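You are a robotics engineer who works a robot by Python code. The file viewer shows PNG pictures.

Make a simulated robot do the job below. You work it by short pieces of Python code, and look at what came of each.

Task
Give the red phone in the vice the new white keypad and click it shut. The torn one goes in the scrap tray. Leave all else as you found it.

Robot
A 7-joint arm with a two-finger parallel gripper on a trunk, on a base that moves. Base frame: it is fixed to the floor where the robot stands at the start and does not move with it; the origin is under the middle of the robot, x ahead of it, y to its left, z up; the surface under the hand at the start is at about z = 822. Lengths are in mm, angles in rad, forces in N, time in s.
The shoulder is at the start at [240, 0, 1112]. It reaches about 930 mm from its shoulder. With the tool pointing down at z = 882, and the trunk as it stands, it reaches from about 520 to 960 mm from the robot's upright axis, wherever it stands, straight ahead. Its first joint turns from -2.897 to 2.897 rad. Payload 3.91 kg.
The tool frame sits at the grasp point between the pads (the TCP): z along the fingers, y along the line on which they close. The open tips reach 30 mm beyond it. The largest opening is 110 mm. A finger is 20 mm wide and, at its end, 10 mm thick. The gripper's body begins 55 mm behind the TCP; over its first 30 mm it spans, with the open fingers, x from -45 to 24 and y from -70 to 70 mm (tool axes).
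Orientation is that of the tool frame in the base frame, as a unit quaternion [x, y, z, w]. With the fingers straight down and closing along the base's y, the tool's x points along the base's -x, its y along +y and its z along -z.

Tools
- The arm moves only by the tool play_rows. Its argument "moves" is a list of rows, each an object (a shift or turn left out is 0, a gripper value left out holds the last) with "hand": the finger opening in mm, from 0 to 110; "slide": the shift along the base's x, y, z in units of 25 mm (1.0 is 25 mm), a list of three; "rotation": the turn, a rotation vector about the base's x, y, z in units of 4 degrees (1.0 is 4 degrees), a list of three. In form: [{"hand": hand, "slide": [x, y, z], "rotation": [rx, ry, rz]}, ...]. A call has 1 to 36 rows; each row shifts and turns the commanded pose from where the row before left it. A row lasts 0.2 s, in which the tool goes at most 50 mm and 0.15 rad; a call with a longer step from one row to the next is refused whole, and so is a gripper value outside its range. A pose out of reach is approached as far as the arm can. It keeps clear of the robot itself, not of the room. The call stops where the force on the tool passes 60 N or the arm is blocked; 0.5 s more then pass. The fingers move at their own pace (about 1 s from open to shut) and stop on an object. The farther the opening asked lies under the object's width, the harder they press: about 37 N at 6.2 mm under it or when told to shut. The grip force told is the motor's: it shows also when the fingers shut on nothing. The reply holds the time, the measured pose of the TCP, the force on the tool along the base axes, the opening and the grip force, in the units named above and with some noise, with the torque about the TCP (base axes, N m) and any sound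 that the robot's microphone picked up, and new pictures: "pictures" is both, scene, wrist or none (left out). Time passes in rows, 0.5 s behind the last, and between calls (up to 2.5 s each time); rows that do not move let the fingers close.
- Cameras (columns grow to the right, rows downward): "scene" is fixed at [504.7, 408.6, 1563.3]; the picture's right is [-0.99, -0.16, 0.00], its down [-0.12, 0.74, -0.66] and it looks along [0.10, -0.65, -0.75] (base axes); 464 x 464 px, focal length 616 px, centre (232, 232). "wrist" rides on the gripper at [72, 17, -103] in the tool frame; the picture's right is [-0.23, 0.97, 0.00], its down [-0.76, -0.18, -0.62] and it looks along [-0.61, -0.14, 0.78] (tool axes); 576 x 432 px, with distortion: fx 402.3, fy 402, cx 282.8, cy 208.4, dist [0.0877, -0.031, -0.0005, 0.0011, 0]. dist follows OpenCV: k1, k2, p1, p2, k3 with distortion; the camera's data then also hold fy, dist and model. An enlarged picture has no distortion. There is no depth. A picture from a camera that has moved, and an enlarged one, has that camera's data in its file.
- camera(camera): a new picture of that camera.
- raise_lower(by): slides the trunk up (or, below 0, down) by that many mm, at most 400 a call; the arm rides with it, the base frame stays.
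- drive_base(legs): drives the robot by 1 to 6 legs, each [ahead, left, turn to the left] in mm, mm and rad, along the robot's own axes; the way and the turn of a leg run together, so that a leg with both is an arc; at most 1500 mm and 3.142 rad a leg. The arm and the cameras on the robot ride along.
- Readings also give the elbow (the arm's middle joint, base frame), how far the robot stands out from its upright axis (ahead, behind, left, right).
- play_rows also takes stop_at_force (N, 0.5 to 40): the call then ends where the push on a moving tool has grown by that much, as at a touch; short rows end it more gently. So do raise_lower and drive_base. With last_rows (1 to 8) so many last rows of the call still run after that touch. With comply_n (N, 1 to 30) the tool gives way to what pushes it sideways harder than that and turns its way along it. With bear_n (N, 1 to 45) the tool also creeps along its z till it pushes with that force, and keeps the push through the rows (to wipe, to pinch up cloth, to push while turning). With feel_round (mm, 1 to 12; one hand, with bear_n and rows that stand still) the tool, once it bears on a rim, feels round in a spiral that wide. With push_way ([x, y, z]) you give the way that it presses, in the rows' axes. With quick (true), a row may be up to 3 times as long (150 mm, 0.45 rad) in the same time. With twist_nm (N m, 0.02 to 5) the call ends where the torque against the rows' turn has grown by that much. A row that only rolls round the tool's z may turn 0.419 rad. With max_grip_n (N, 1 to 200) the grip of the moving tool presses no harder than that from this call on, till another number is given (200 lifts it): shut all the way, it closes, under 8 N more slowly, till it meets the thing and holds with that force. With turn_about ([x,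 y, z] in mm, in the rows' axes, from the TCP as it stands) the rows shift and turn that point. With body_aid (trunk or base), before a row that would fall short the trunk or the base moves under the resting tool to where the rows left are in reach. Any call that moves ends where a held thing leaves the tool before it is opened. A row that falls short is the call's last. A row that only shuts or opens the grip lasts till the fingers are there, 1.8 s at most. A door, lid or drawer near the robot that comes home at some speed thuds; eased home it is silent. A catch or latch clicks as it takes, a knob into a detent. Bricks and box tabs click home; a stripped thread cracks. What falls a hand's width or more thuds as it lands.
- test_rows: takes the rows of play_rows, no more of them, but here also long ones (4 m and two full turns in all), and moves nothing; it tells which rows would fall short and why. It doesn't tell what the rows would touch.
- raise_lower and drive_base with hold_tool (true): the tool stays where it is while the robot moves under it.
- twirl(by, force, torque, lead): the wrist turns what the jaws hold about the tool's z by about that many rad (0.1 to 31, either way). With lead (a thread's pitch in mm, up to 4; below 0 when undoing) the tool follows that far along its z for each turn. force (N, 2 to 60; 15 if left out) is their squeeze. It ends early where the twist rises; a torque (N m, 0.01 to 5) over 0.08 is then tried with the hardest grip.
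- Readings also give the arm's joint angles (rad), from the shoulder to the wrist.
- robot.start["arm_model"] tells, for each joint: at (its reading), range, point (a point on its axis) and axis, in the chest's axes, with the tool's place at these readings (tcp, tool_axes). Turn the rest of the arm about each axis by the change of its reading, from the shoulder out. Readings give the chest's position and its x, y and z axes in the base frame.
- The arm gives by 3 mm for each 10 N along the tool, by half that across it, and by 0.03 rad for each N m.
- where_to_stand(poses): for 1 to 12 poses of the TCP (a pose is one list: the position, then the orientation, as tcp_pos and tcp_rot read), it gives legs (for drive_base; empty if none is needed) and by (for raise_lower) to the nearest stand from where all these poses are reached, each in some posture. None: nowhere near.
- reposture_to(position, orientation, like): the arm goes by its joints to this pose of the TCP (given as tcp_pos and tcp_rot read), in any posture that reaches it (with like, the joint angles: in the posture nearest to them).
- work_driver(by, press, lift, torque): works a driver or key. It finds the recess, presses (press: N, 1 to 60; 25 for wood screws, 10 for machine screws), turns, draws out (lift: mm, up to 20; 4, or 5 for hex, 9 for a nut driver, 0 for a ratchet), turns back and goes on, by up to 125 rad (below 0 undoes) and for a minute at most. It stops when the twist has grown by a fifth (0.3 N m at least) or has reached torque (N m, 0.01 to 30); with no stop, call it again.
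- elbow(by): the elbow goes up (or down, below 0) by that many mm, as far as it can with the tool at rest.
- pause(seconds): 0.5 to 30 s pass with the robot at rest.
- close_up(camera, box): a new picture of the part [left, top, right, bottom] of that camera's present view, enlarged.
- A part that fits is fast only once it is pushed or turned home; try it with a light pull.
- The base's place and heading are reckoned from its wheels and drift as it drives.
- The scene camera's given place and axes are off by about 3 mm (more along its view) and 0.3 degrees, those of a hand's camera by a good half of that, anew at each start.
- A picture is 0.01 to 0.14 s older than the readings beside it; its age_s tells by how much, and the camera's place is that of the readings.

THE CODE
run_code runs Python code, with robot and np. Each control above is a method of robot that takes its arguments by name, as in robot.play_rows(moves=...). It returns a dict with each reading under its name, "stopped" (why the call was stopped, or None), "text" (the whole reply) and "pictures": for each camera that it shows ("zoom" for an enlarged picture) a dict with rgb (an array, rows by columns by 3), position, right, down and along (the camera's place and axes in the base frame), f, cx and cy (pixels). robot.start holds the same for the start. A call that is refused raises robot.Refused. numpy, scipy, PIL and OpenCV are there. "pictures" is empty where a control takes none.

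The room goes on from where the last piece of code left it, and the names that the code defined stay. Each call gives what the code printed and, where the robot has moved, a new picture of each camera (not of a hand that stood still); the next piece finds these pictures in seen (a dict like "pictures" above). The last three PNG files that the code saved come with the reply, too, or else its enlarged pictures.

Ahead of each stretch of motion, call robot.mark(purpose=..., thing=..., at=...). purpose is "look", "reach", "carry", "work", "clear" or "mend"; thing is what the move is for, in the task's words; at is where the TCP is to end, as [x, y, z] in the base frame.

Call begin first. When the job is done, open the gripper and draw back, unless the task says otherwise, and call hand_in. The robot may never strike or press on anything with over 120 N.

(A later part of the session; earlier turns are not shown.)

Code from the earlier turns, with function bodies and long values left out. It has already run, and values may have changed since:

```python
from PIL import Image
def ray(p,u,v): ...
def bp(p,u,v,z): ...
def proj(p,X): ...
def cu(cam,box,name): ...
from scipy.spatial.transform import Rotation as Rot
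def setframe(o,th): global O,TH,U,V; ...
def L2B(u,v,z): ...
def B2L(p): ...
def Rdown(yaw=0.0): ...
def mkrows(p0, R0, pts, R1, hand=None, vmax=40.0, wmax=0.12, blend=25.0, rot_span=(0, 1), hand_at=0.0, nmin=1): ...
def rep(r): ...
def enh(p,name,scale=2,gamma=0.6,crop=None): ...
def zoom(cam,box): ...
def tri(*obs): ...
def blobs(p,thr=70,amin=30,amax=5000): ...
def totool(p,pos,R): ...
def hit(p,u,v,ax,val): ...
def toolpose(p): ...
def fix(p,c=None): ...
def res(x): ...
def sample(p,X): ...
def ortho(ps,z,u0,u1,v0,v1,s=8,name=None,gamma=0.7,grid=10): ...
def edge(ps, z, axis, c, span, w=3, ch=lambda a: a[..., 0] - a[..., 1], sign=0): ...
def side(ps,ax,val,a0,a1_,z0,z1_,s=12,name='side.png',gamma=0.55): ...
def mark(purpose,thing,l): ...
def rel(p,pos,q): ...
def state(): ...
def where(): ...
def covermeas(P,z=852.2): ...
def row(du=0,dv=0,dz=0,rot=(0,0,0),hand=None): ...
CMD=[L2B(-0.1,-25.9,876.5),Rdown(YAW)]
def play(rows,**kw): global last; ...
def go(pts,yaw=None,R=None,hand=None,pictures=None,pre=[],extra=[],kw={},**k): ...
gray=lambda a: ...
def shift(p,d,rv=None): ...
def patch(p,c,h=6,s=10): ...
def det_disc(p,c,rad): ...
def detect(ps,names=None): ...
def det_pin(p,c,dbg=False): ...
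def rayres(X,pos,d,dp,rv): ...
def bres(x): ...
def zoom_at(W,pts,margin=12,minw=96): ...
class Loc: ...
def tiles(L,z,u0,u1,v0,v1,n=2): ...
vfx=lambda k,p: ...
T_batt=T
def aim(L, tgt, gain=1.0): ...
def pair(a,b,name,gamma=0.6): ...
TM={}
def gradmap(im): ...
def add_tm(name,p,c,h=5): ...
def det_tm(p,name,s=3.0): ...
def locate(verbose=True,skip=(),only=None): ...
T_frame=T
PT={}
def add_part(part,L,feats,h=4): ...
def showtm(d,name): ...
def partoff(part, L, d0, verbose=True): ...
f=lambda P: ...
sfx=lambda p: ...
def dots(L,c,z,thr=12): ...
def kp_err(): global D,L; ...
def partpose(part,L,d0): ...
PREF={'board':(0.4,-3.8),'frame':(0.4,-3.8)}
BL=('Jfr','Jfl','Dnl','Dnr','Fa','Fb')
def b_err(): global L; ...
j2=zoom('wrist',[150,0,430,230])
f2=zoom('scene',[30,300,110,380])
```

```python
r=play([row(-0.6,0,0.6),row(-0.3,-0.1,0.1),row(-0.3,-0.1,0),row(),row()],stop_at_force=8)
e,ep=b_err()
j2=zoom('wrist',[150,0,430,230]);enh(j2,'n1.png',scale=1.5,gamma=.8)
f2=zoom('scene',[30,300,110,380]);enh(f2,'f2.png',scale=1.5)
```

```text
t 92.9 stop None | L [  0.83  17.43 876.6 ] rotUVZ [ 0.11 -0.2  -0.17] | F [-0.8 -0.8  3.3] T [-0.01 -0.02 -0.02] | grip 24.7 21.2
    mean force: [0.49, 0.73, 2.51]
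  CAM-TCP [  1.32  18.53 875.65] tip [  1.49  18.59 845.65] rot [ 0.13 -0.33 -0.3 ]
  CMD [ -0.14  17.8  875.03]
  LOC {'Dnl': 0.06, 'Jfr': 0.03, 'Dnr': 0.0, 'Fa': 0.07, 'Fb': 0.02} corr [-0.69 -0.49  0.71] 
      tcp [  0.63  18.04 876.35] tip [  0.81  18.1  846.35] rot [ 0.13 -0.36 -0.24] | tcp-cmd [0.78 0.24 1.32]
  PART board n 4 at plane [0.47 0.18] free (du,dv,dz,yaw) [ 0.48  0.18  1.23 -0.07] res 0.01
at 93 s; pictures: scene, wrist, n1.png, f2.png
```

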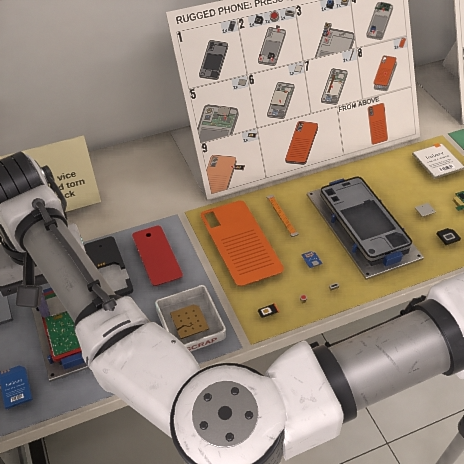

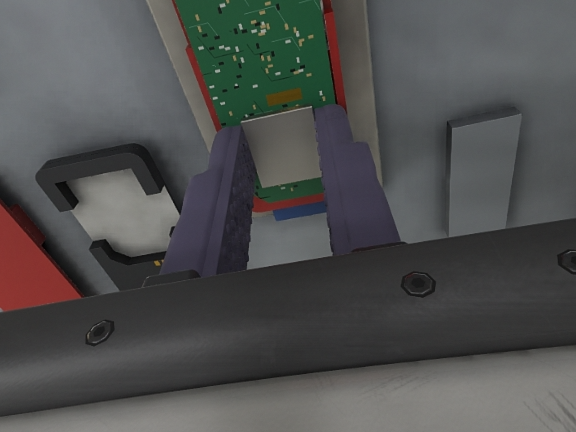

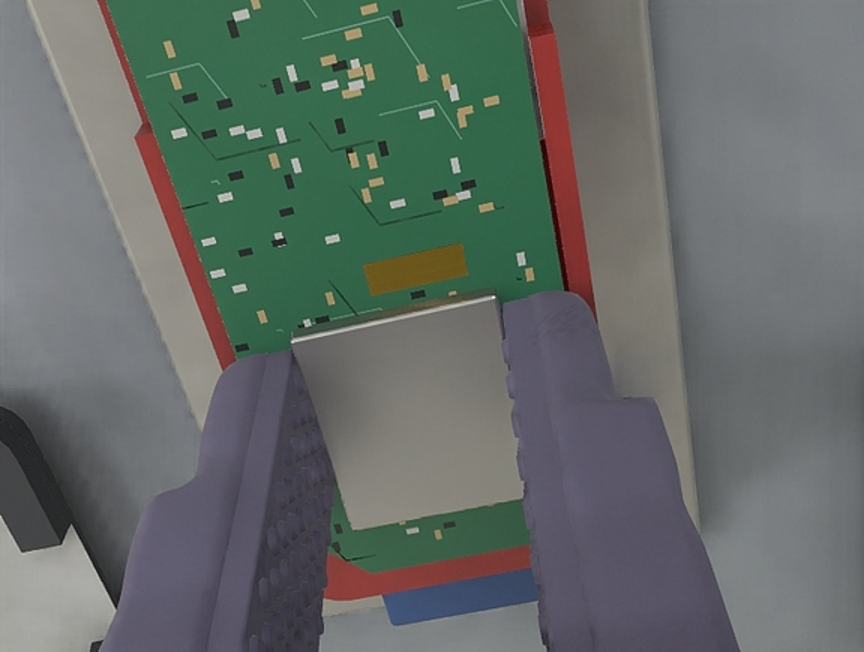

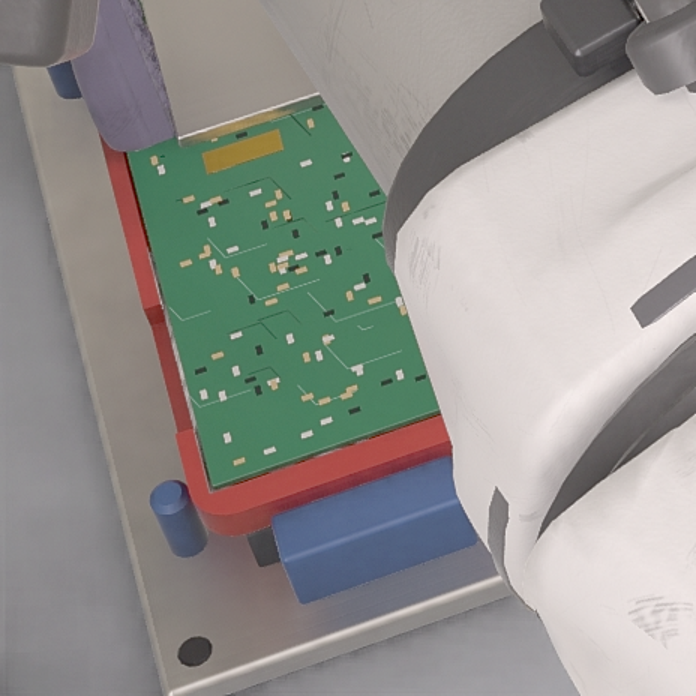

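```python
r=play([row(-0.5,-0.2,0.2),row(-0.35,-0.1,0),row(-0.25,-0.1,0),row(-0.2,0,0),row(),row()],stop_at_force=8)
e,ep=b_err()
j2=zoom('wrist',[150,0,430,230]);enh(j2,'n1.png',scale=1.5,gamma=.8)
f2=zoom('scene',[30,300,110,380]);enh(f2,'f2.png',scale=1.5)
```

```text
t 94.3 stop None | L [ -0.56  15.36 875.6 ] rotUVZ [ 0.18 -0.56 -0.17] | F [ 4.2  1.3 -1.7] T [ 0.03 -0.12  0.08] | grip 24.7 21.5
    mean force: [-2.21, -2.53, -0.96]
  CAM-TCP [  0.24  18.49 875.72] tip [  0.55  18.59 845.72] rot [ 0.2  -0.59 -0.2 ]
  CMD [ -1.44  17.4  875.23]
  LOC {'Dnl': 0.07, 'Jfr': 0.03, 'Dnr': 0.03, 'Fa': 0.06, 'Fb': 0.01} corr [-0.63 -0.95 -0.11] 
      tcp [ -0.39  17.54 875.61] tip [ -0.08  17.64 845.61] rot [ 0.19 -0.61 -0.17] | tcp-cmd [1.05 0.14 0.37]
  PART board n 4 at plane [-0.32 -0.3 ] free (du,dv,dz,yaw) [-0.33 -0.33  0.57  0.01] res 0.01
at 94 s; pictures: scene, wrist, n1.png, f2.png
```

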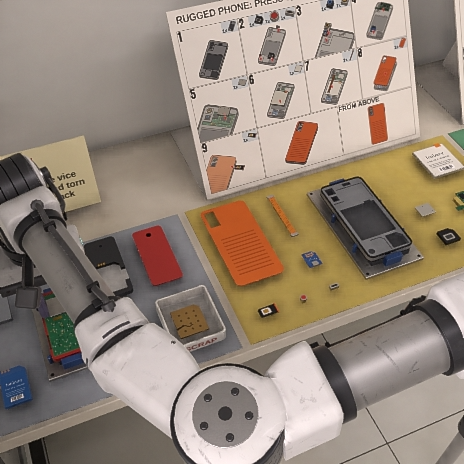

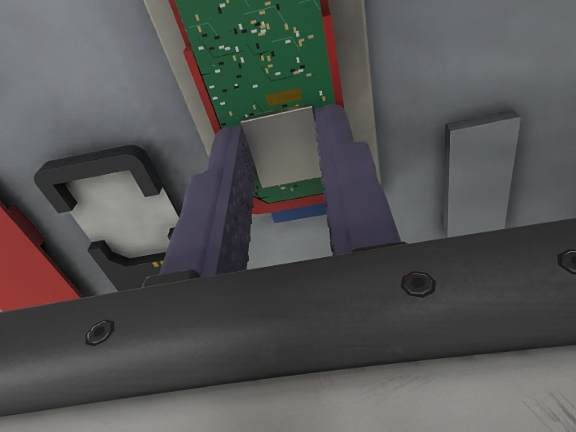

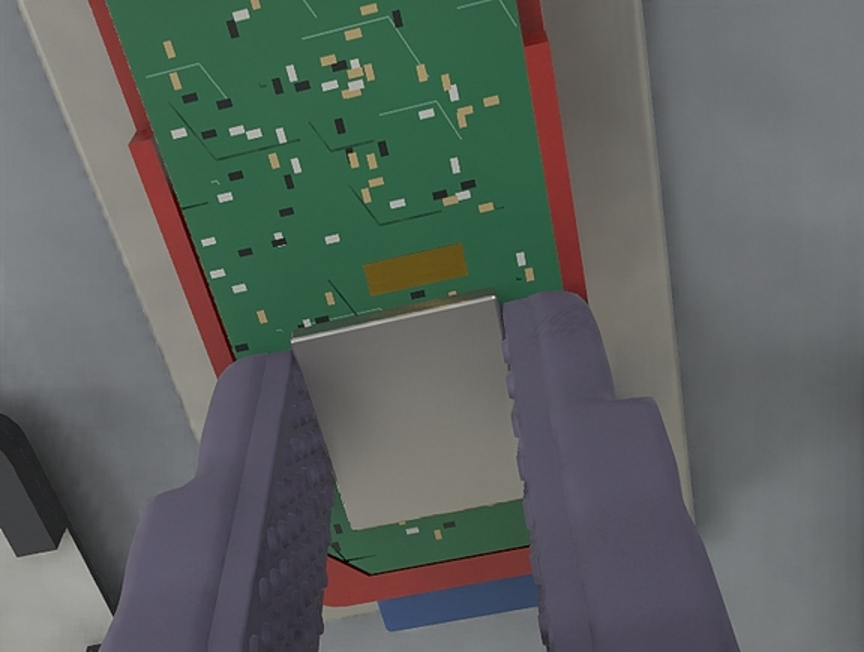

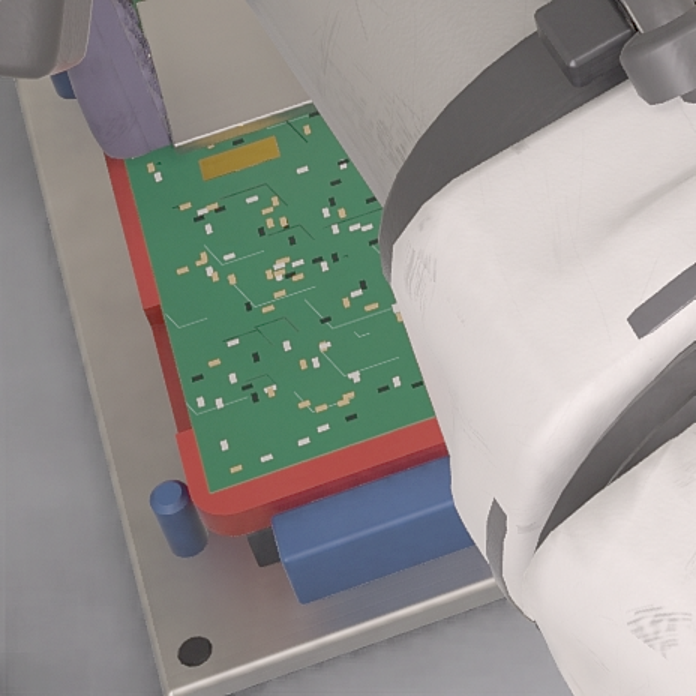

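```python
r=play([row(0.5,0.15,-0.5),row(0.4,0.15,-0.5),row(0,0,-0.5),row(),row()])
e,ep=b_err()
j2=zoom('wrist',[150,0,430,230]);enh(j2,'n1.png',scale=1.5,gamma=.8)
```

```text
t 95.4 stop None | L [ -0.42  15.39 875.2 ] rotUVZ [ 0.27 -0.24 -0.17] | F [0.5 0.5 1.4] T [-0.01 -0.01  0.01] | grip 24.7 21.1
    mean force: [-0.47, -0.96, 1.79]
  CAM-TCP [ -0.62  17.69 873.29] tip [ -0.47  17.82 843.29] rot [ 0.25 -0.28 -0.13]
  CMD [ -0.54  17.7  873.73]
  LOC {'Dnl': 0.03, 'Jfr': 0.06, 'Dnr': 0.04, 'Fa': 0.04, 'Fb': 0.01} corr [ 0.51 -0.2   1.84] 
      tcp [ -0.11  17.48 875.13] tip [  0.03  17.62 845.13] rot [ 0.25 -0.29 -0.13] | tcp-cmd [ 0.43 -0.22  1.39]
  PART board n 4 at plane [-0.21 -0.33] free (du,dv,dz,yaw) [-0.22 -0.36  0.1   0.04] res 0.02
at 95 s; pictures: scene, wrist, n1.png
```

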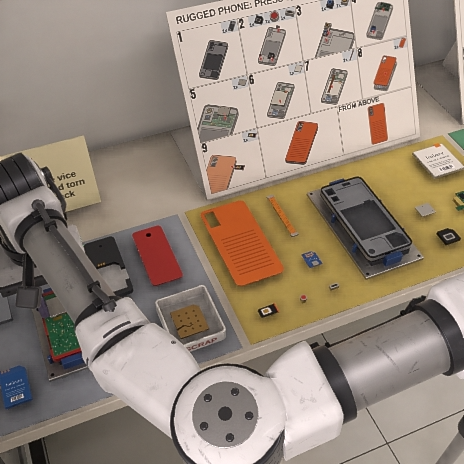

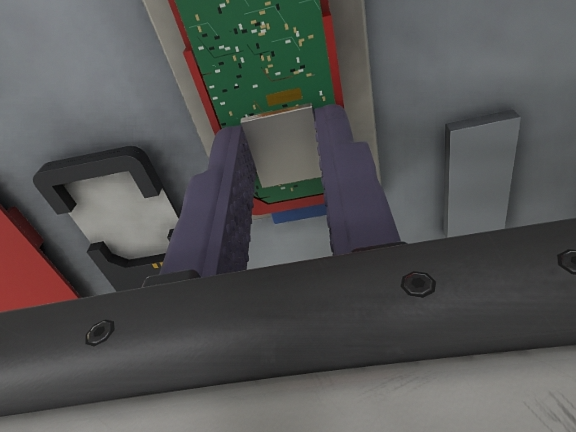

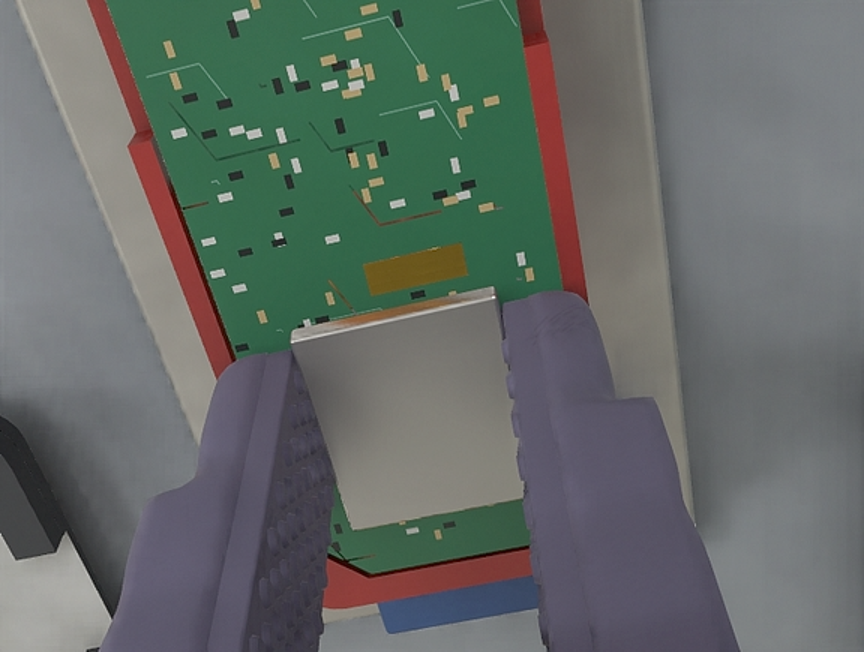

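```python
mark('clear','circuit board of the red phone',(0,17.7,890))
r=play([row(0,0,1.0,hand=34),row(hand=34),row(0.3,0,5),row(0,0,11)])
L=locate(only=BL+('S4',));e,_=partpose('board',L,(-0.2,-0.3,0))
j1=zoom('wrist',[150,0,430,230])
assert abs(e[2])<0.6
mark('reach','black inner frame of the red phone',(86,73.3,860))
r=go([(-0.2,17.7,895),(86,73.3,895),(86,73.3,873)],hand=58,hand_at=0.1,vmax=26,blend=18,extra=[row()])
L=locate(only=('S4',))
fo,_=partpose('frame',L,(85.85,75.95,-16.3))
j2=zoom('wrist',[150,0,430,230]);pair(j1,j2,'j.png')
h1=zoom('scene',[22,285,112,375]);enh(h1,'h1.png')
```

```text
t 96.6 stop None | L [  0.07  16.96 890.9 ] rotUVZ [ 0.27 -0.24 -0.17] | F [-0.2  0.6 -1.5] T [ 0.04  0.   -0.01] | grip 34.0 0.0
  CAM-TCP [ -0.35  19.01 890.02] tip [ -0.16  19.11 860.02] rot [ 0.18 -0.35 -0.18]
  CMD [ -0.24  17.7  890.73]
  LOC {'Dnl': 0.03, 'Jfr': 0.04, 'Jfl': 0.03, 'Dnr': 0.07, 'Fa': 0.04, 'Fb': 0.03} corr [ 0.1  -1.78  1.06] 
      tcp [ -0.25  17.23 891.08] tip [ -0.07  17.32 861.08] rot [ 0.18 -0.34 -0.18] | tcp-cmd [-0.   -0.47  0.35]
  PART board n 4 at plane [-0.31 -0.26] free (du,dv,dz,yaw) [-0.3  -0.23 -0.1  -0.01] res 0.0
t 98.4 stop None | L [ 86.18  73.27 872.1 ] rotUVZ [ 0.27 -0.24 -0.17] | F [-1.4  0.  -0.5] T [0.03 0.05 0.  ] | grip 58.2 0.0
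  CAM-TCP [ 86.5   74.5  872.32] tip [ 86.74  74.62 842.32] rot [ 0.23 -0.47 -0.18]
  CMD [ 86.   73.3 873. ]
  LOC {'S4': 0.0} corr [ 0.36 -0.14 -0.14] 
      tcp [ 86.85  74.37 872.17] tip [ 87.1   74.49 842.17] rot [ 0.23 -0.47 -0.18] | tcp-cmd [ 0.85  1.07 -0.83]
  PART frame n 3 at plane [84.88 76.32] free (du,dv,dz,yaw) [ 84.87  76.27 -16.2    0.03] res 0.02
at 98 s; pictures: scene, wrist, j.png, h1.png
```

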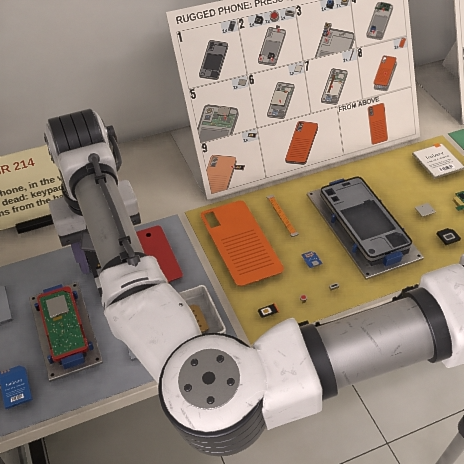

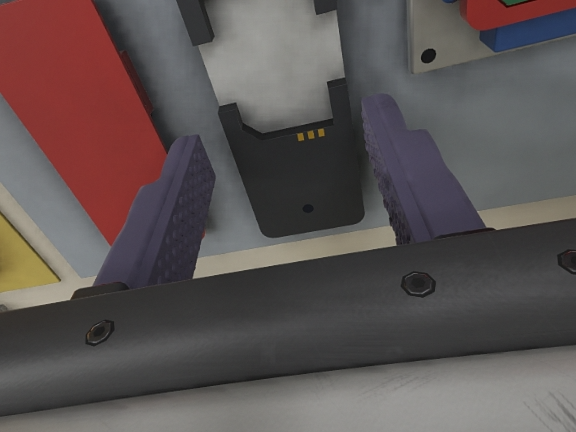

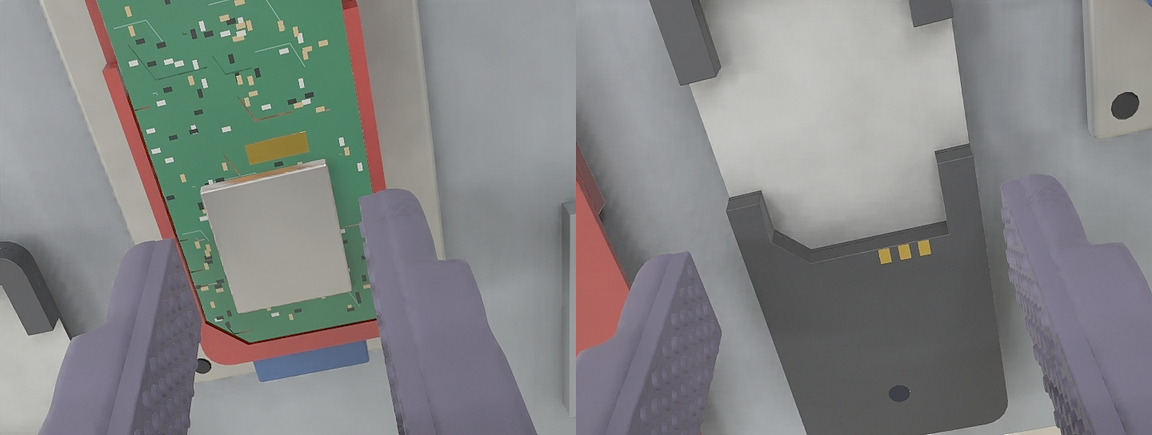

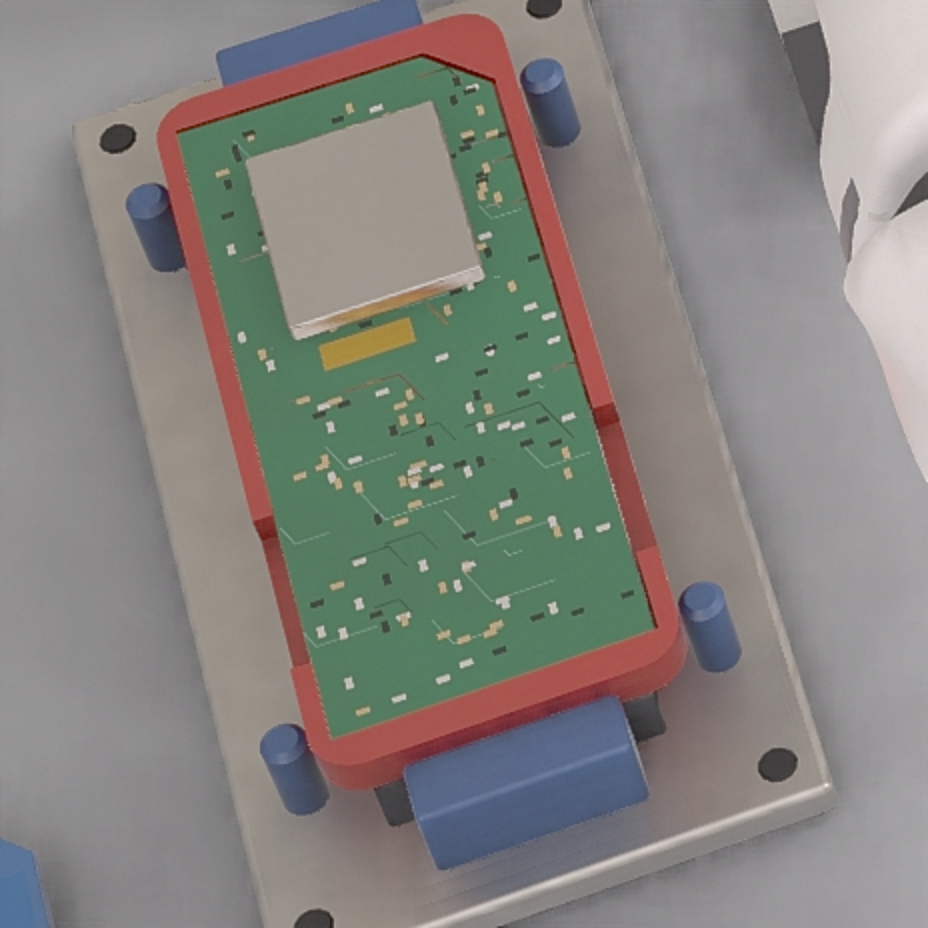

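```python
Rlev=Rot.from_rotvec(np.deg2rad(-0.15*U+0.3*V))*CMD[1]
r=go([aim(L,np.array([0.2,-3.0,883])+fo[:3],0.7),aim(L,np.array([0.2,-3.0,876.5])+fo[:3],0.7)],R=Rlev,vmax=5,blend=2,extra=[row()],kw=dict(stop_at_force=4))
L=locate(only=('S4',))
fo,_=partpose('frame',L,fo[:3]);g=np.r_[L.tip[:2],L.tcp[2]]-fo[:3];print('tool in frame frame',g)
j2=zoom('wrist',[120,0,470,262]);enh(j2,'n1.png',scale=1,gamma=.8)
```

```text
t 99.9 stop None | L [ 84.18  72.5  859.4 ] rotUVZ [-0.07  0.36 -0.42] | F [-0.3 -0.2 -1.6] T [-0.02  0.05 -0.05] | grip 58.2 0.1
  CAM-TCP [ 84.49  72.8  859.24] tip [ 84.36  72.74 829.24] rot [-0.13  0.25 -0.23]
  CMD [ 84.29  72.44 860.88]
  LOC {'S4': 0.01} corr [1.02 0.58 0.03] 
      tcp [ 85.51  73.39 859.27] tip [ 85.38  73.32 829.27] rot [-0.12  0.25 -0.23] | tcp-cmd [ 1.22  0.95 -1.61]
  PART frame n 4 at plane [84.69 76.13] free (du,dv,dz,yaw) [ 84.76  76.45 -16.78  -0.01] res 0.04
tool in frame frame [  0.622  -3.128 876.05 ]
at 100 s; pictures: scene, wrist, n1.png
```

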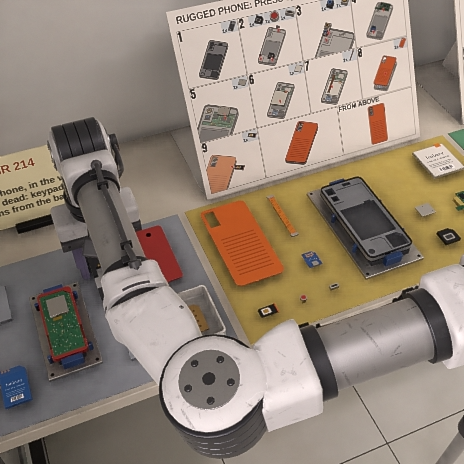

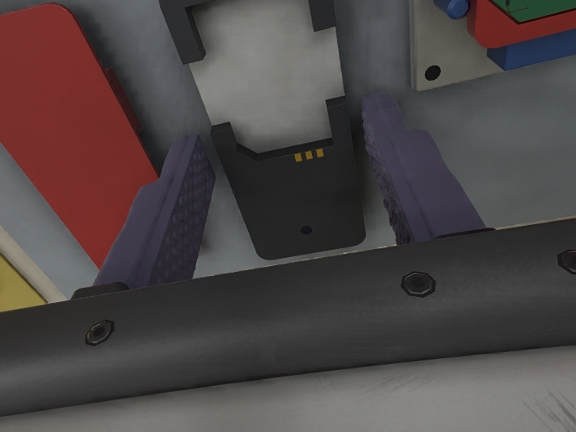

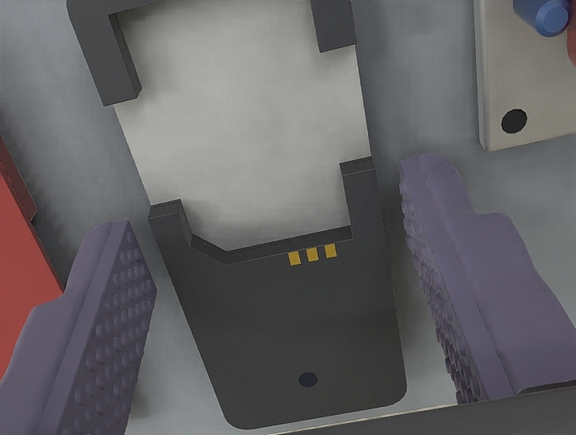

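```python
add_tm('Anr',T_frame[-1],(103.4,20.6,827.5),h=4.5);add_tm('Cnl',T_frame[-1],(137.5,15.5,829.7),h=4.5)
r=play([row(-0.2,0,0.6,hand=0)]+[row()]*4,max_grip_n=200)
L=locate(only=('S4',))
fo,_=partpose('frame',L,fo[:3]);GF=np.r_[L.tip[:2],L.tcp[2]]-fo[:3];GFrot=L.rot.copy();print('tool in frame frame',GF)
assert 46<r['grip_width']<48.5 and 875.5<GF[2]<878.5
mark('carry','black inner frame of the red phone',tuple(GF))
c=B2L(CMD[0]);t=GF+[-0.3,0,0.3]
r=go([(c[0],c[1],896),(t[0],t[1],896),(t[0],t[1],t[2]+6)],vmax=24,blend=13,extra=[row()])
FL=('Dnl','Dnr','Anr','Cnl')
def f_err():
    global L
    L=locate(only=FL)
    return partpose('frame',L,np.r_[L.tip[:2],L.tcp[2]]-GF)
e,ep=f_err()
f2=zoom('scene',[30,300,110,380]);enh(f2,'f2.png',scale=1.5)
```

```text
t 101.4 stop None | L [ 82.44  71.57 860.7 ] rotUVZ [-0.06  0.1  -0.32] | F [-0.8  0.1 -0.3] T [-0.01  0.01  0.  ] | grip 47.1 36.5
    mean force: [0.39, 0.07, -0.11]
  CAM-TCP [ 83.49  72.74 860.65] tip [ 83.44  72.74 830.65] rot [ 0.    0.11 -0.22]
  CMD [ 84.09  72.44 861.48]
  LOC {'S4': 0.01} corr [ 1.16  0.03 -0.2 ] 
      tcp [ 84.66  72.76 860.45] tip [ 84.6   72.76 830.45] rot [-0.    0.11 -0.22] | tcp-cmd [ 0.56  0.33 -1.03]
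  PART frame n 4 at plane [84.45 76.5 ] free (du,dv,dz,yaw) [ 84.39  76.25 -16.34  -0.03] res 0.05
tool in frame frame [  0.208  -3.492 876.791]
t 103.6 stop None | L [  0.92  -4.43 882.2 ] rotUVZ [-0.06  0.1  -0.32] | F [ 0.3 -0.1  0.4] T [-0.01 -0.01 -0.01] | grip 47.1 36.5
  CAM-TCP [  0.14  -2.88 881.85] tip [  0.1   -2.92 851.85] rot [-0.08  0.09 -0.17]
  CMD [ -0.09  -3.49 883.09]
  LOC {'Dnl': 0.05, 'Dnr': 0.07, 'Anr': 0.05} corr [ 0.35 -0.31  1.55] 
      tcp [  0.49  -3.19 883.41] tip [  0.45  -3.23 853.41] rot [-0.08  0.07 -0.15] | tcp-cmd [0.58 0.3  0.31]
  PART frame n 4 at plane [0.25 0.26] free (du,dv,dz,yaw) [0.26 0.3  6.55 0.06] res 0.02
at 104 s; pictures: scene, wrist, f2.png
```

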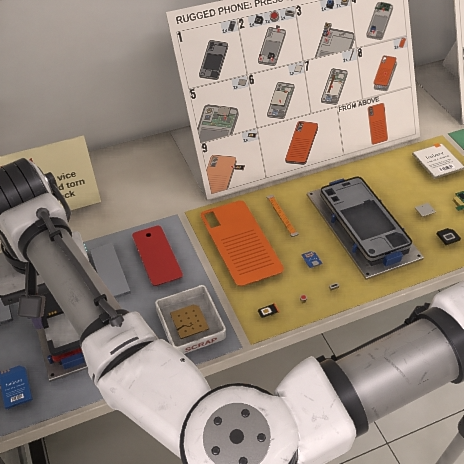

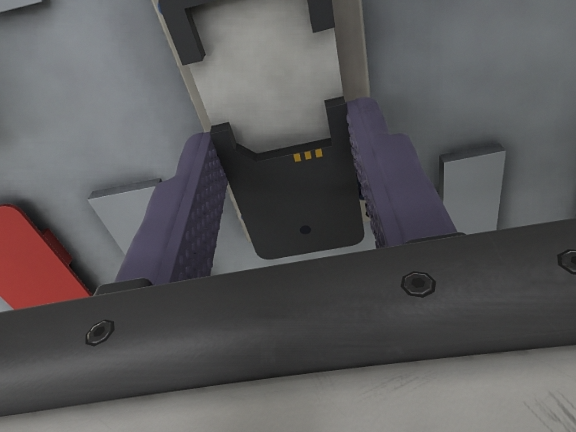

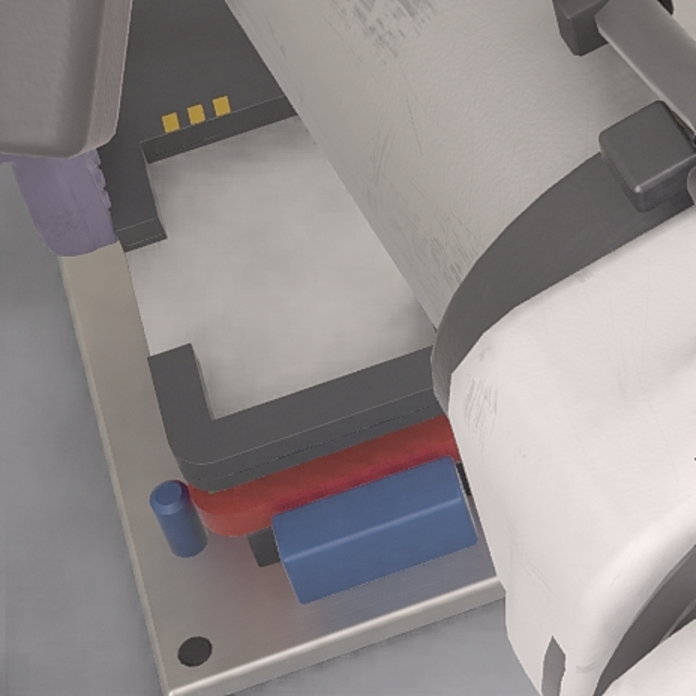

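```python
r=play([row(-0.1,-0.1,-1.2)]*2+[row(0,0,-1.1)]*6,stop_at_force=3)
e,ep=f_err()
f2=zoom('scene',[30,300,110,380]);enh(f2,'f2.png',scale=1.5)
```

```text
t 105.1 stop stopped in row 5: the force on the tool changed by as much as was asked; the commanded pose now lies on the row's line, as far along as the tool got | L [ -0.15  -3.31 878.8 ] rotUVZ [-0.16  0.04 -0.32] | F [-0.1  0.9 -1. ] T [-0.01 -0.    0.  ] | grip 47.1 36.2
    stopped in row 5: the force on the tool changed by as much as was asked; the commanded pose now lies on the row's line, as far along as the tool got
  CAM-TCP [  0.07  -2.76 878.44] tip [  0.03  -2.85 848.44] rot [-0.17  0.07 -0.14]
  CMD [ -0.29  -3.69 878.62]
  LOC {'Dnl': 0.06, 'Dnr': 0.06, 'Anr': 0.01} corr [ 0.23 -0.2   0.94] 
      tcp [  0.3   -2.96 879.38] tip [  0.26  -3.05 849.38] rot [-0.17  0.07 -0.14] | tcp-cmd [0.59 0.73 0.76]
  PART frame n 4 at plane [0.05 0.44] free (du,dv,dz,yaw) [0.07 0.53 2.43 0.07] res 0.03
at 105 s; pictures: scene, wrist, f2.png
```

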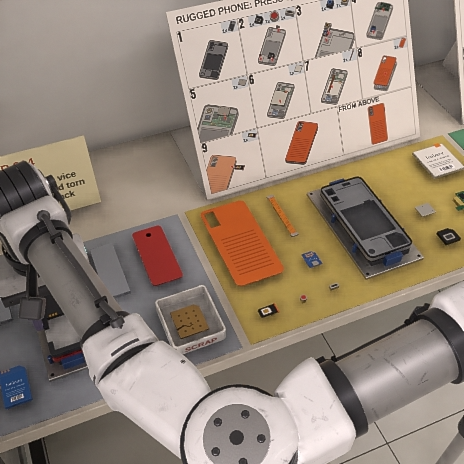

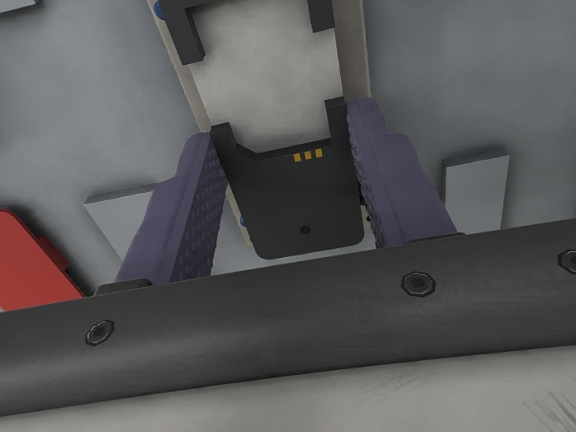

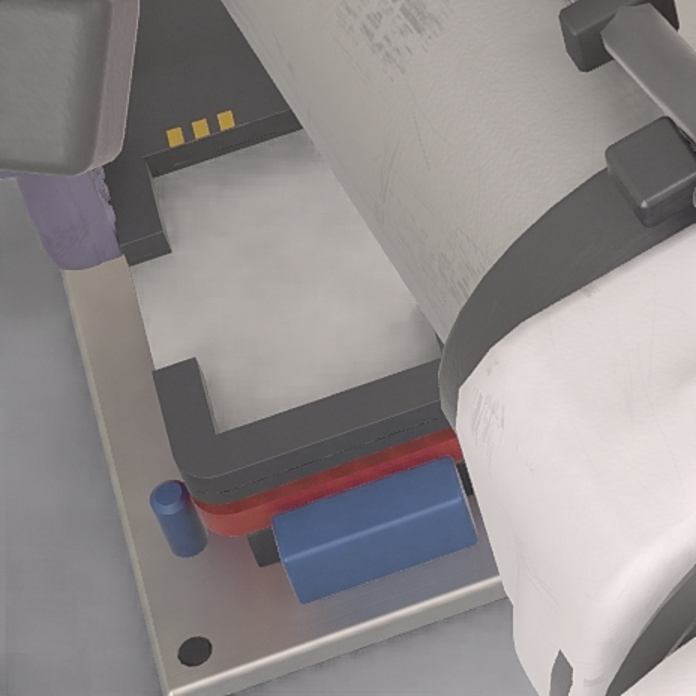

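```python
r=play([row(-0.1,-0.3,0),row(-0.1,-0.3,-0.1),row(0,0,-0.4)]+[row(0,0,-0.8)]*5,stop_at_force=3.5)
e,ep=f_err()
f2=zoom('scene',[30,300,110,380]);enh(f2,'f2.png',scale=1.5)
```

```text
t 107.3 stop stopped in row 8: the force on the tool changed by as much as was asked; the commanded pose now lies on the row's line, as far along as the tool got | L [  0.31  -5.23 876.3 ] rotUVZ [-0.06  0.1  -0.32] | F [0.8 1.4 1.3] T [ 0.03 -0.01 -0.03] | grip 47.1 36.5
    stopped in row 8: the force on the tool changed by as much as was asked; the commanded pose now lies on the row's line, as far along as the tool got
  CAM-TCP [  1.07  -4.17 877.37] tip [  1.05  -4.21 847.37] rot [-0.07  0.05 -0.26]
  CMD [ -0.49  -4.29 876.84]
  LOC {'Dnl': 0.03, 'Dnr': 0.08, 'Anr': 0.08} corr [-1.31  0.3   0.57] 
      tcp [ -0.24  -3.87 877.94] tip [ -0.26  -3.91 847.94] rot [-0.07  0.03 -0.2 ] | tcp-cmd [0.26 0.42 1.11]
  PART frame n 4 at plane [-0.5  -0.41] free (du,dv,dz,yaw) [-0.5  -0.37  1.09 -0.01] res 0.03
at 107 s; pictures: scene, wrist, f2.png
```

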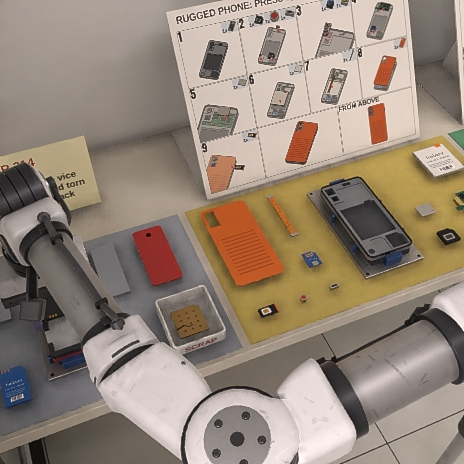

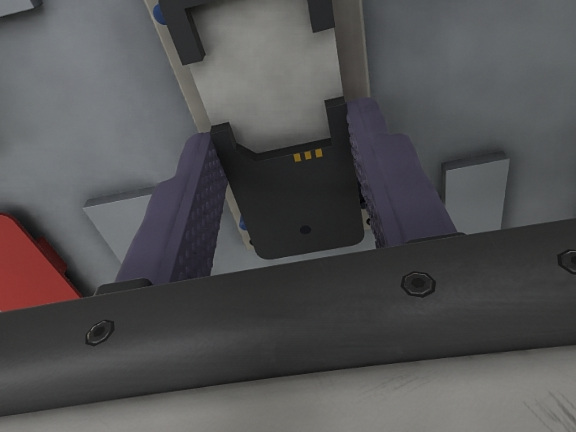

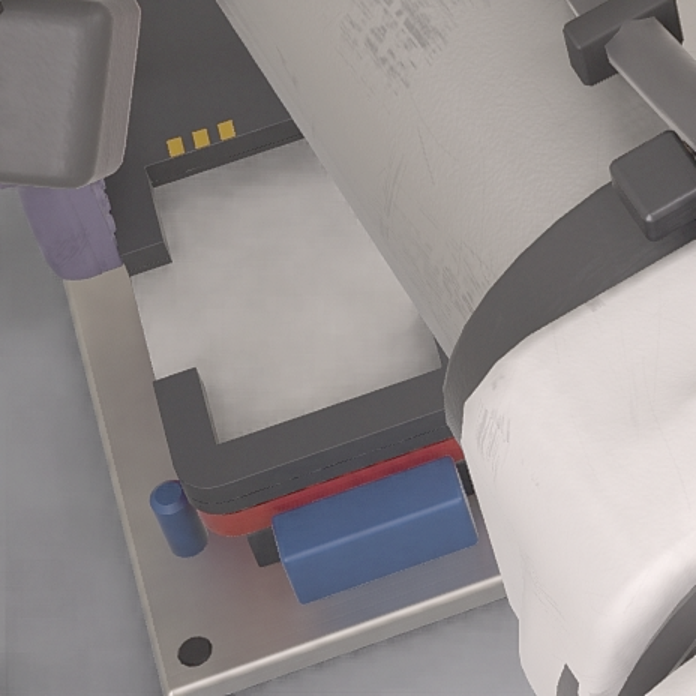

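```python
mark('work','black inner frame of the red phone',tuple(GF))
r=play([row(0.4,0.3,0),row(0.1,0.05,-0.8)]+[row(0,0,-1.3)]*5+[row(),row()],stop_at_force=24)
e,ep=f_err()
f2=zoom('scene',[30,300,110,380]);enh(f2,'f2.png',scale=1.5)
```

```text
t 109.2 stop None | L [ -0.01  -4.8  876.2 ] rotUVZ [ 0.13  0.47 -0.17] | F [ 0.5  2.7 11.8] T [-0.04  0.03  0.01] | grip 47.1 37.1
    mean force: [-0.13, -2.46, 12.06]
    heard: snap
  CAM-TCP [ -0.25  -2.53 876.81] tip [ -0.4   -2.48 846.81] rot [ 0.09  0.29 -0.21]
  CMD [  0.01  -3.94 869.54]
  LOC {'Dnl': 0.06, 'Dnr': 0.09, 'Anr': 0.04} corr [ 0.67 -0.98 -0.02] 
      tcp [  0.42  -3.51 876.79] tip [  0.27  -3.46 846.79] rot [ 0.09  0.27 -0.2 ] | tcp-cmd [0.41 0.43 7.25]
  PART frame n 4 at plane [0.09 0.04] free (du,dv,dz,yaw) [ 0.08 -0.02  0.1  -0.03] res 0.06
at 109 s; pictures: scene, wrist, f2.png
```

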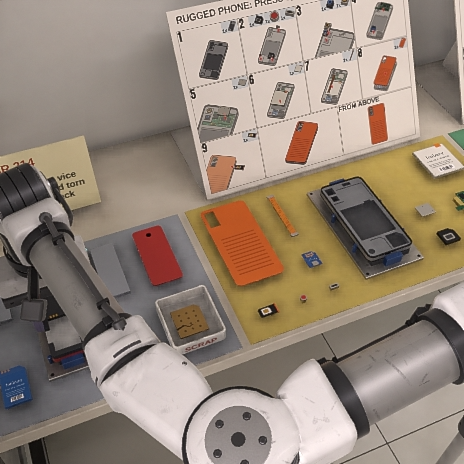

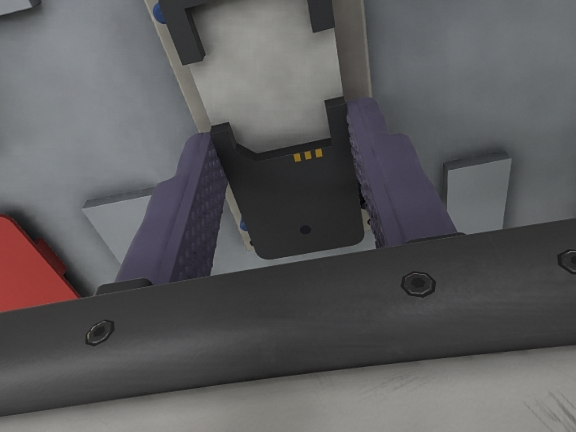

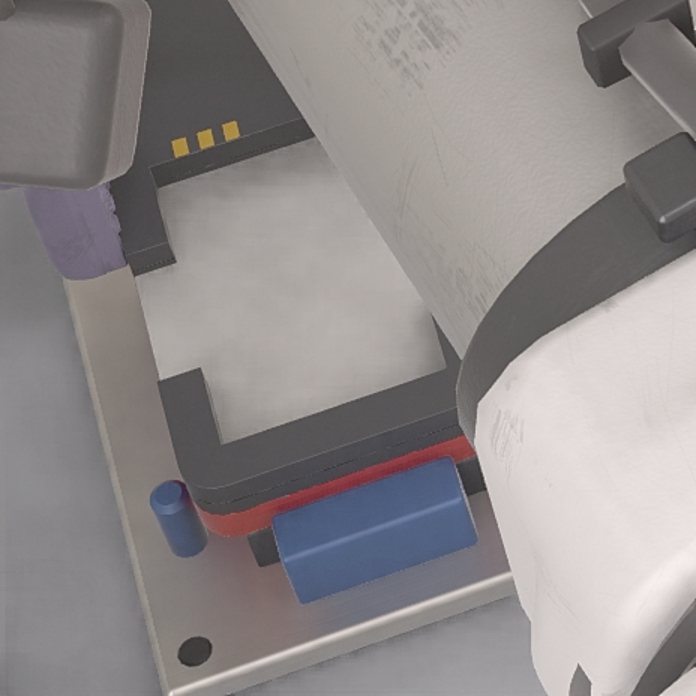

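```python
r=play([row(0,0.2,3),row(0,0.1,3),row(0,0,2),row(0,0,0.8),row(),row(),row()])
e,ep=f_err()
Image.fromarray(np.zeros((8,8,3),np.uint8)).save('blank.png')
```

```text
t 110.7 stop None | L [ -0.1   -4.75 876.2 ] rotUVZ [ 0.04  0.16 -0.22] | F [ 1.4 -1.  -5.3] T [ 0.01  0.13 -0.01] | grip 47.1 37.0
    mean force: [-0.96, 0.05, -5.26]
  CAM-TCP [ -0.23  -2.46 876.88] tip [ -0.35  -2.48 846.88] rot [-0.03  0.23 -0.19]
  CMD [  0.01  -3.64 878.34]
  LOC {'Dnl': 0.05, 'Dnr': 0.08, 'Anr': 0.05} corr [ 0.6  -0.95 -0.05] 
      tcp [  0.37  -3.42 876.83] tip [  0.25  -3.43 846.83] rot [-0.03  0.21 -0.18] | tcp-cmd [ 0.37  0.23 -1.51]
  PART frame n 4 at plane [0.07 0.06] free (du,dv,dz,yaw) [0.07 0.08 0.01 0.01] res 0.03
at 111 s; pictures: scene, wrist, blank.png
```

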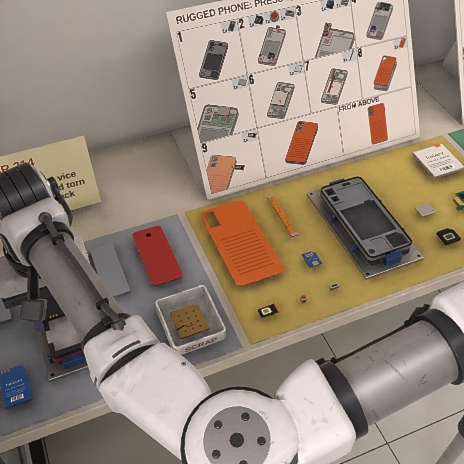

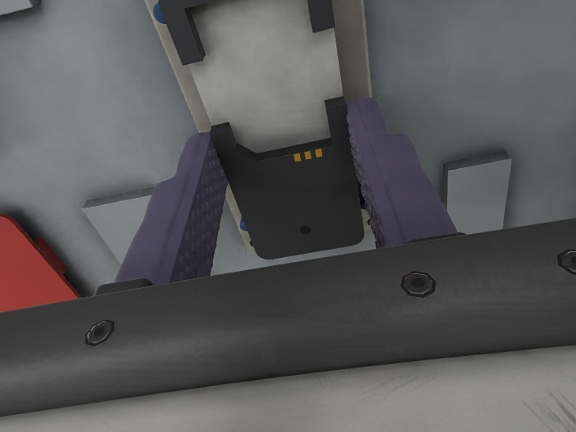

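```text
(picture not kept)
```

```python
PT['batt']={};PREF['batt']=(0.3,-26.1)
for n,c in dict(a=(-7,-47,850.6),b=(8,-42,850.6),c=(-8.5,-22,850.6),d=(9,-22,850.6)).items():
    for p in T_batt:
        if not np.isnan(patch(p,c,h=4)[0]).any():
            add_tm('_',p,c,h=4);PT['batt'][n]=TM.pop('_');break
print(list(PT['batt']))
mark('clear','black inner frame of the red phone',(0,-3.6,893))
r=play([row(0,0,-1.5,hand=57),row(hand=57),row(0,0,5),row(0,0,11)])
L=locate(only=FL+('S3',));e,_=partpose('frame',L,(0,0,0))
assert abs(e[2])<0.6
mark('reach','battery of the red phone',(-78.7,-70.5,860.5))
r=go([(0,-3.6,896),(-78.7,-70.5,896),(-78.7,-70.5,871)],hand=44,hand_at=0.1,vmax=26,blend=16,extra=[row()])
L=locate(only=('S1','S2'))
to,_=partpose('batt',L,(-79.1,-44.5,-16.8))
j2=zoom('wrist',[150,0,430,230]);k3=zoom('wrist',[10,140,200,296]);pair(j2,k3,'j.png') if j2['rgb'].shape==k3['rgb'].shape else enh(k3,'j.png')
```

```text
['a', 'b', 'c', 'd']
t 111.9 stop None | L [ -0.61  -4.44 893.3 ] rotUVZ [ 0.04  0.16 -0.22] | F [ 0.3 -0.4 -0.5] T [ 0.01  0.   -0.01] | grip 57.2 0.1
  CAM-TCP [  1.82  -3.64 892.63] tip [  1.76  -3.65 862.63] rot [-0.01  0.12 -0.28]
  CMD [  0.01  -3.64 892.84]
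  LOC {'S3': 0.01, 'Dnl': 0.06, 'Anr': 0.05} corr [-1.16 -0.26  0.66] 
      tcp [  0.66  -3.91 893.29] tip [  0.59  -3.91 863.29] rot [-0.01  0.1  -0.24] | tcp-cmd [ 0.65 -0.26  0.46]
  PART frame n 4 at plane [-0.02  0.08] free (du,dv,dz,yaw) [-0.01  0.12 -0.08 -0.03] res 0.04
t 113.8 stop None | L [-78.44 -70.97 870.8 ] rotUVZ [ 0.04  0.16 -0.22] | F [-1.1 -0.6 -0.4] T [0.02 0.01 0.02] | grip 44.2 0.0
  CAM-TCP [-77.82 -69.65 870.48] tip [-77.88 -69.71 840.48] rot [-0.13  0.13 -0.27]
  CMD [-78.7 -70.5 871. ]
  LOC {'S1': 0.06, 'S2': 0.06} corr [-1.36 -0.34  0.35] 
      tcp [-79.18 -69.99 870.83] tip [-79.24 -70.05 840.83] rot [-0.13  0.13 -0.28] | tcp-cmd [-0.48  0.51 -0.17]
  PART batt n 4 at plane [-78.7  -44.49] free (du,dv,dz,yaw) [-78.64 -44.23 -17.31   0.01] res 0.02
at 114 s; pictures: scene, wrist, j.png
```

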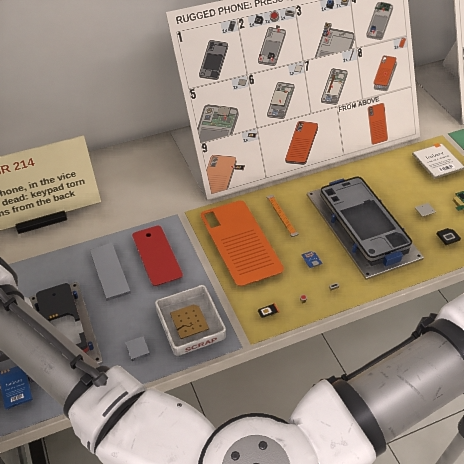

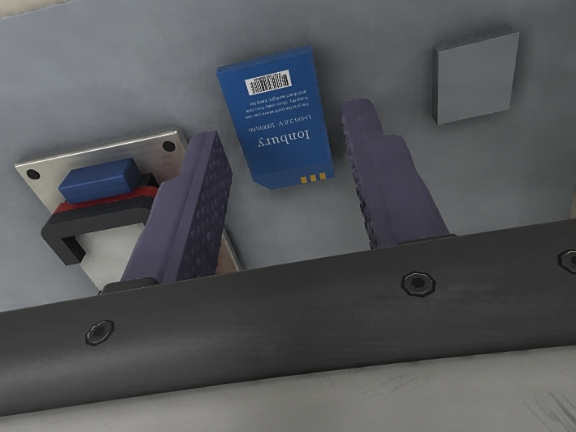

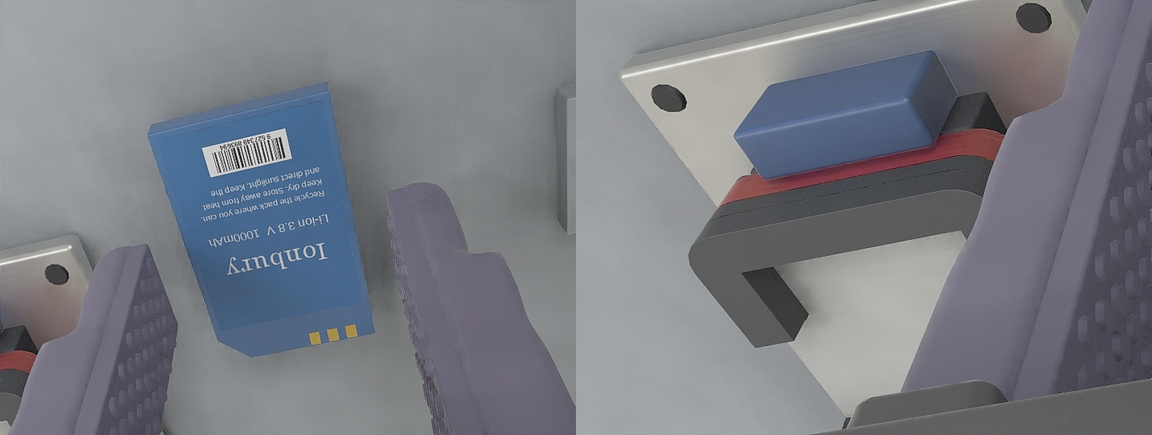

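```python
r=go([aim(L,np.array([0.15,-26.1,877.5])+to[:3],0.3)],vmax=4,extra=[row()],kw=dict(stop_at_force=4))
L=locate(only=('S1','S2'))
to,_=partpose('batt',L,to[:3]);g=np.r_[L.tip[:2],L.tcp[2]]-to[:3];print('tool in battery frame',g)
Image.fromarray(np.zeros((8,8,3),np.uint8)).save('blank.png')
```

```text
t 115.2 stop None | L [-79.55 -71.82 858.8 ] rotUVZ [ 0.04  0.16 -0.22] | F [0.2 0.2 0.5] T [0.01 0.01 0.  ] | grip 44.2 0.1
  CAM-TCP [-78.06 -70.62 859.36] tip [-78.15 -70.65 829.36] rot [-0.05  0.18 -0.24]
  CMD [-78.33 -70.47 860.24]
  LOC {'S1': 0.08, 'S2': 0.08} corr [-1.35  0.23  0.38] 
      tcp [-79.41 -70.39 859.74] tip [-79.5  -70.41 829.74] rot [-0.05  0.19 -0.25] | tcp-cmd [-1.08  0.08 -0.5 ]
  PART batt n 4 at plane [-78.69 -44.32] free (du,dv,dz,yaw) [-78.7  -44.36 -17.25   0.  ] res 0.01
tool in battery frame [ -0.806 -26.054 876.987]
at 115 s; pictures: scene, wrist, blank.png
```

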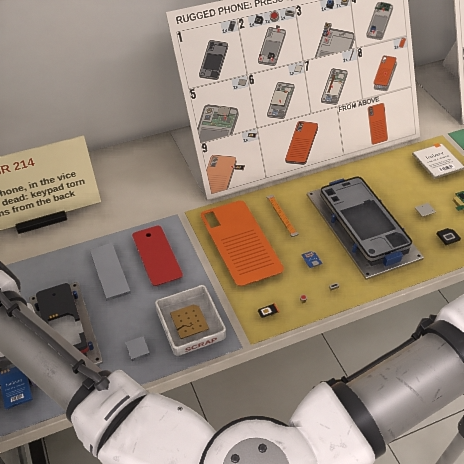

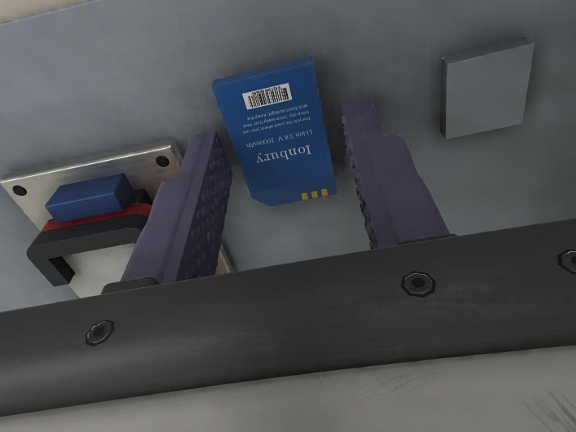

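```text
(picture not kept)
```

```python
r=play([row(0.7,0,0.5,hand=0),row(hand=0),row(),row(),row()],max_grip_n=25)
L=locate(only=('S1','S2'))
to,_=partpose('batt',L,to[:3]);GT=np.r_[L.tip[:2],L.tcp[2]]-to[:3];print('tool in battery frame',GT)
assert 32<r['grip_width']<34.5 and 876.4<GT[2]<879 and r['gripper_force']>10
mark('carry','battery of the red phone',tuple(GT))
c=B2L(CMD[0]);t=GT+[-0.1,-0.2,0]
r=go([(c[0],c[1],898),(t[0],t[1],898),(t[0],t[1],t[2]+8.3)],vmax=22,blend=12,extra=[row()])
def t_err():
    global L
    L=locate(only=('S1','S2','P1'))
    return partpose('batt',L,np.r_[L.tip[:2],L.tcp[2]]-GT)
e,ep=t_err()
j2=zoom('wrist',[150,0,430,230]);enh(j2,'n1.png',scale=1,gamma=.8)
```

```text
t 117.6 stop None | L [-78.18 -70.55 862.1 ] rotUVZ [ 0.04  0.16 -0.22] | F [-0.1 -0.  -0.9] T [-0.01 -0.02  0.01] | grip 32.9 20.0
    mean force: [0.1, -0.06, -0.02]
  CAM-TCP [-77.83 -70.44 860.11] tip [-77.96 -70.48 830.11] rot [-0.07  0.24 -0.13]
  CMD [-77.63 -70.47 860.74]
  LOC {'S1': 0.09, 'S2': 0.1} corr [-1.37  0.27  1.14] 
      tcp [-79.2  -70.17 861.25] tip [-79.33 -70.21 831.25] rot [-0.07  0.25 -0.15] | tcp-cmd [-1.58  0.3   0.52]
  PART batt n 4 at plane [-79.35 -44.52] free (du,dv,dz,yaw) [-79.39 -44.68 -16.95  -0.19] res 0.1
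tool in battery frame [  0.055 -25.524 878.203]
t 119.5 stop None | L [ -1.4  -25.06 887.8 ] rotUVZ [ 0.04  0.16 -0.22] | F [ 0.1  0.4 -0.3] T [-0.02  0.03 -0.03] | grip 32.9 20.0
  CAM-TCP [  0.2  -25.48 886.45] tip [  0.11 -25.51 856.45] rot [-0.06  0.18 -0.19]
  CMD [ -0.04 -25.72 886.5 ]
  LOC {'P1': 0.01} corr [-0.08  1.02  0.23] 
      tcp [  0.12 -24.47 886.68] tip [  0.02 -24.5  856.68] rot [-0.05  0.18 -0.19] | tcp-cmd [0.17 1.26 0.18]
  PART batt n 4 at plane [-0.04  1.03] free (du,dv,dz,yaw) [-0.04  1.03  8.48 -0.22] res 0.09
at 120 s; pictures: scene, wrist, n1.png
```

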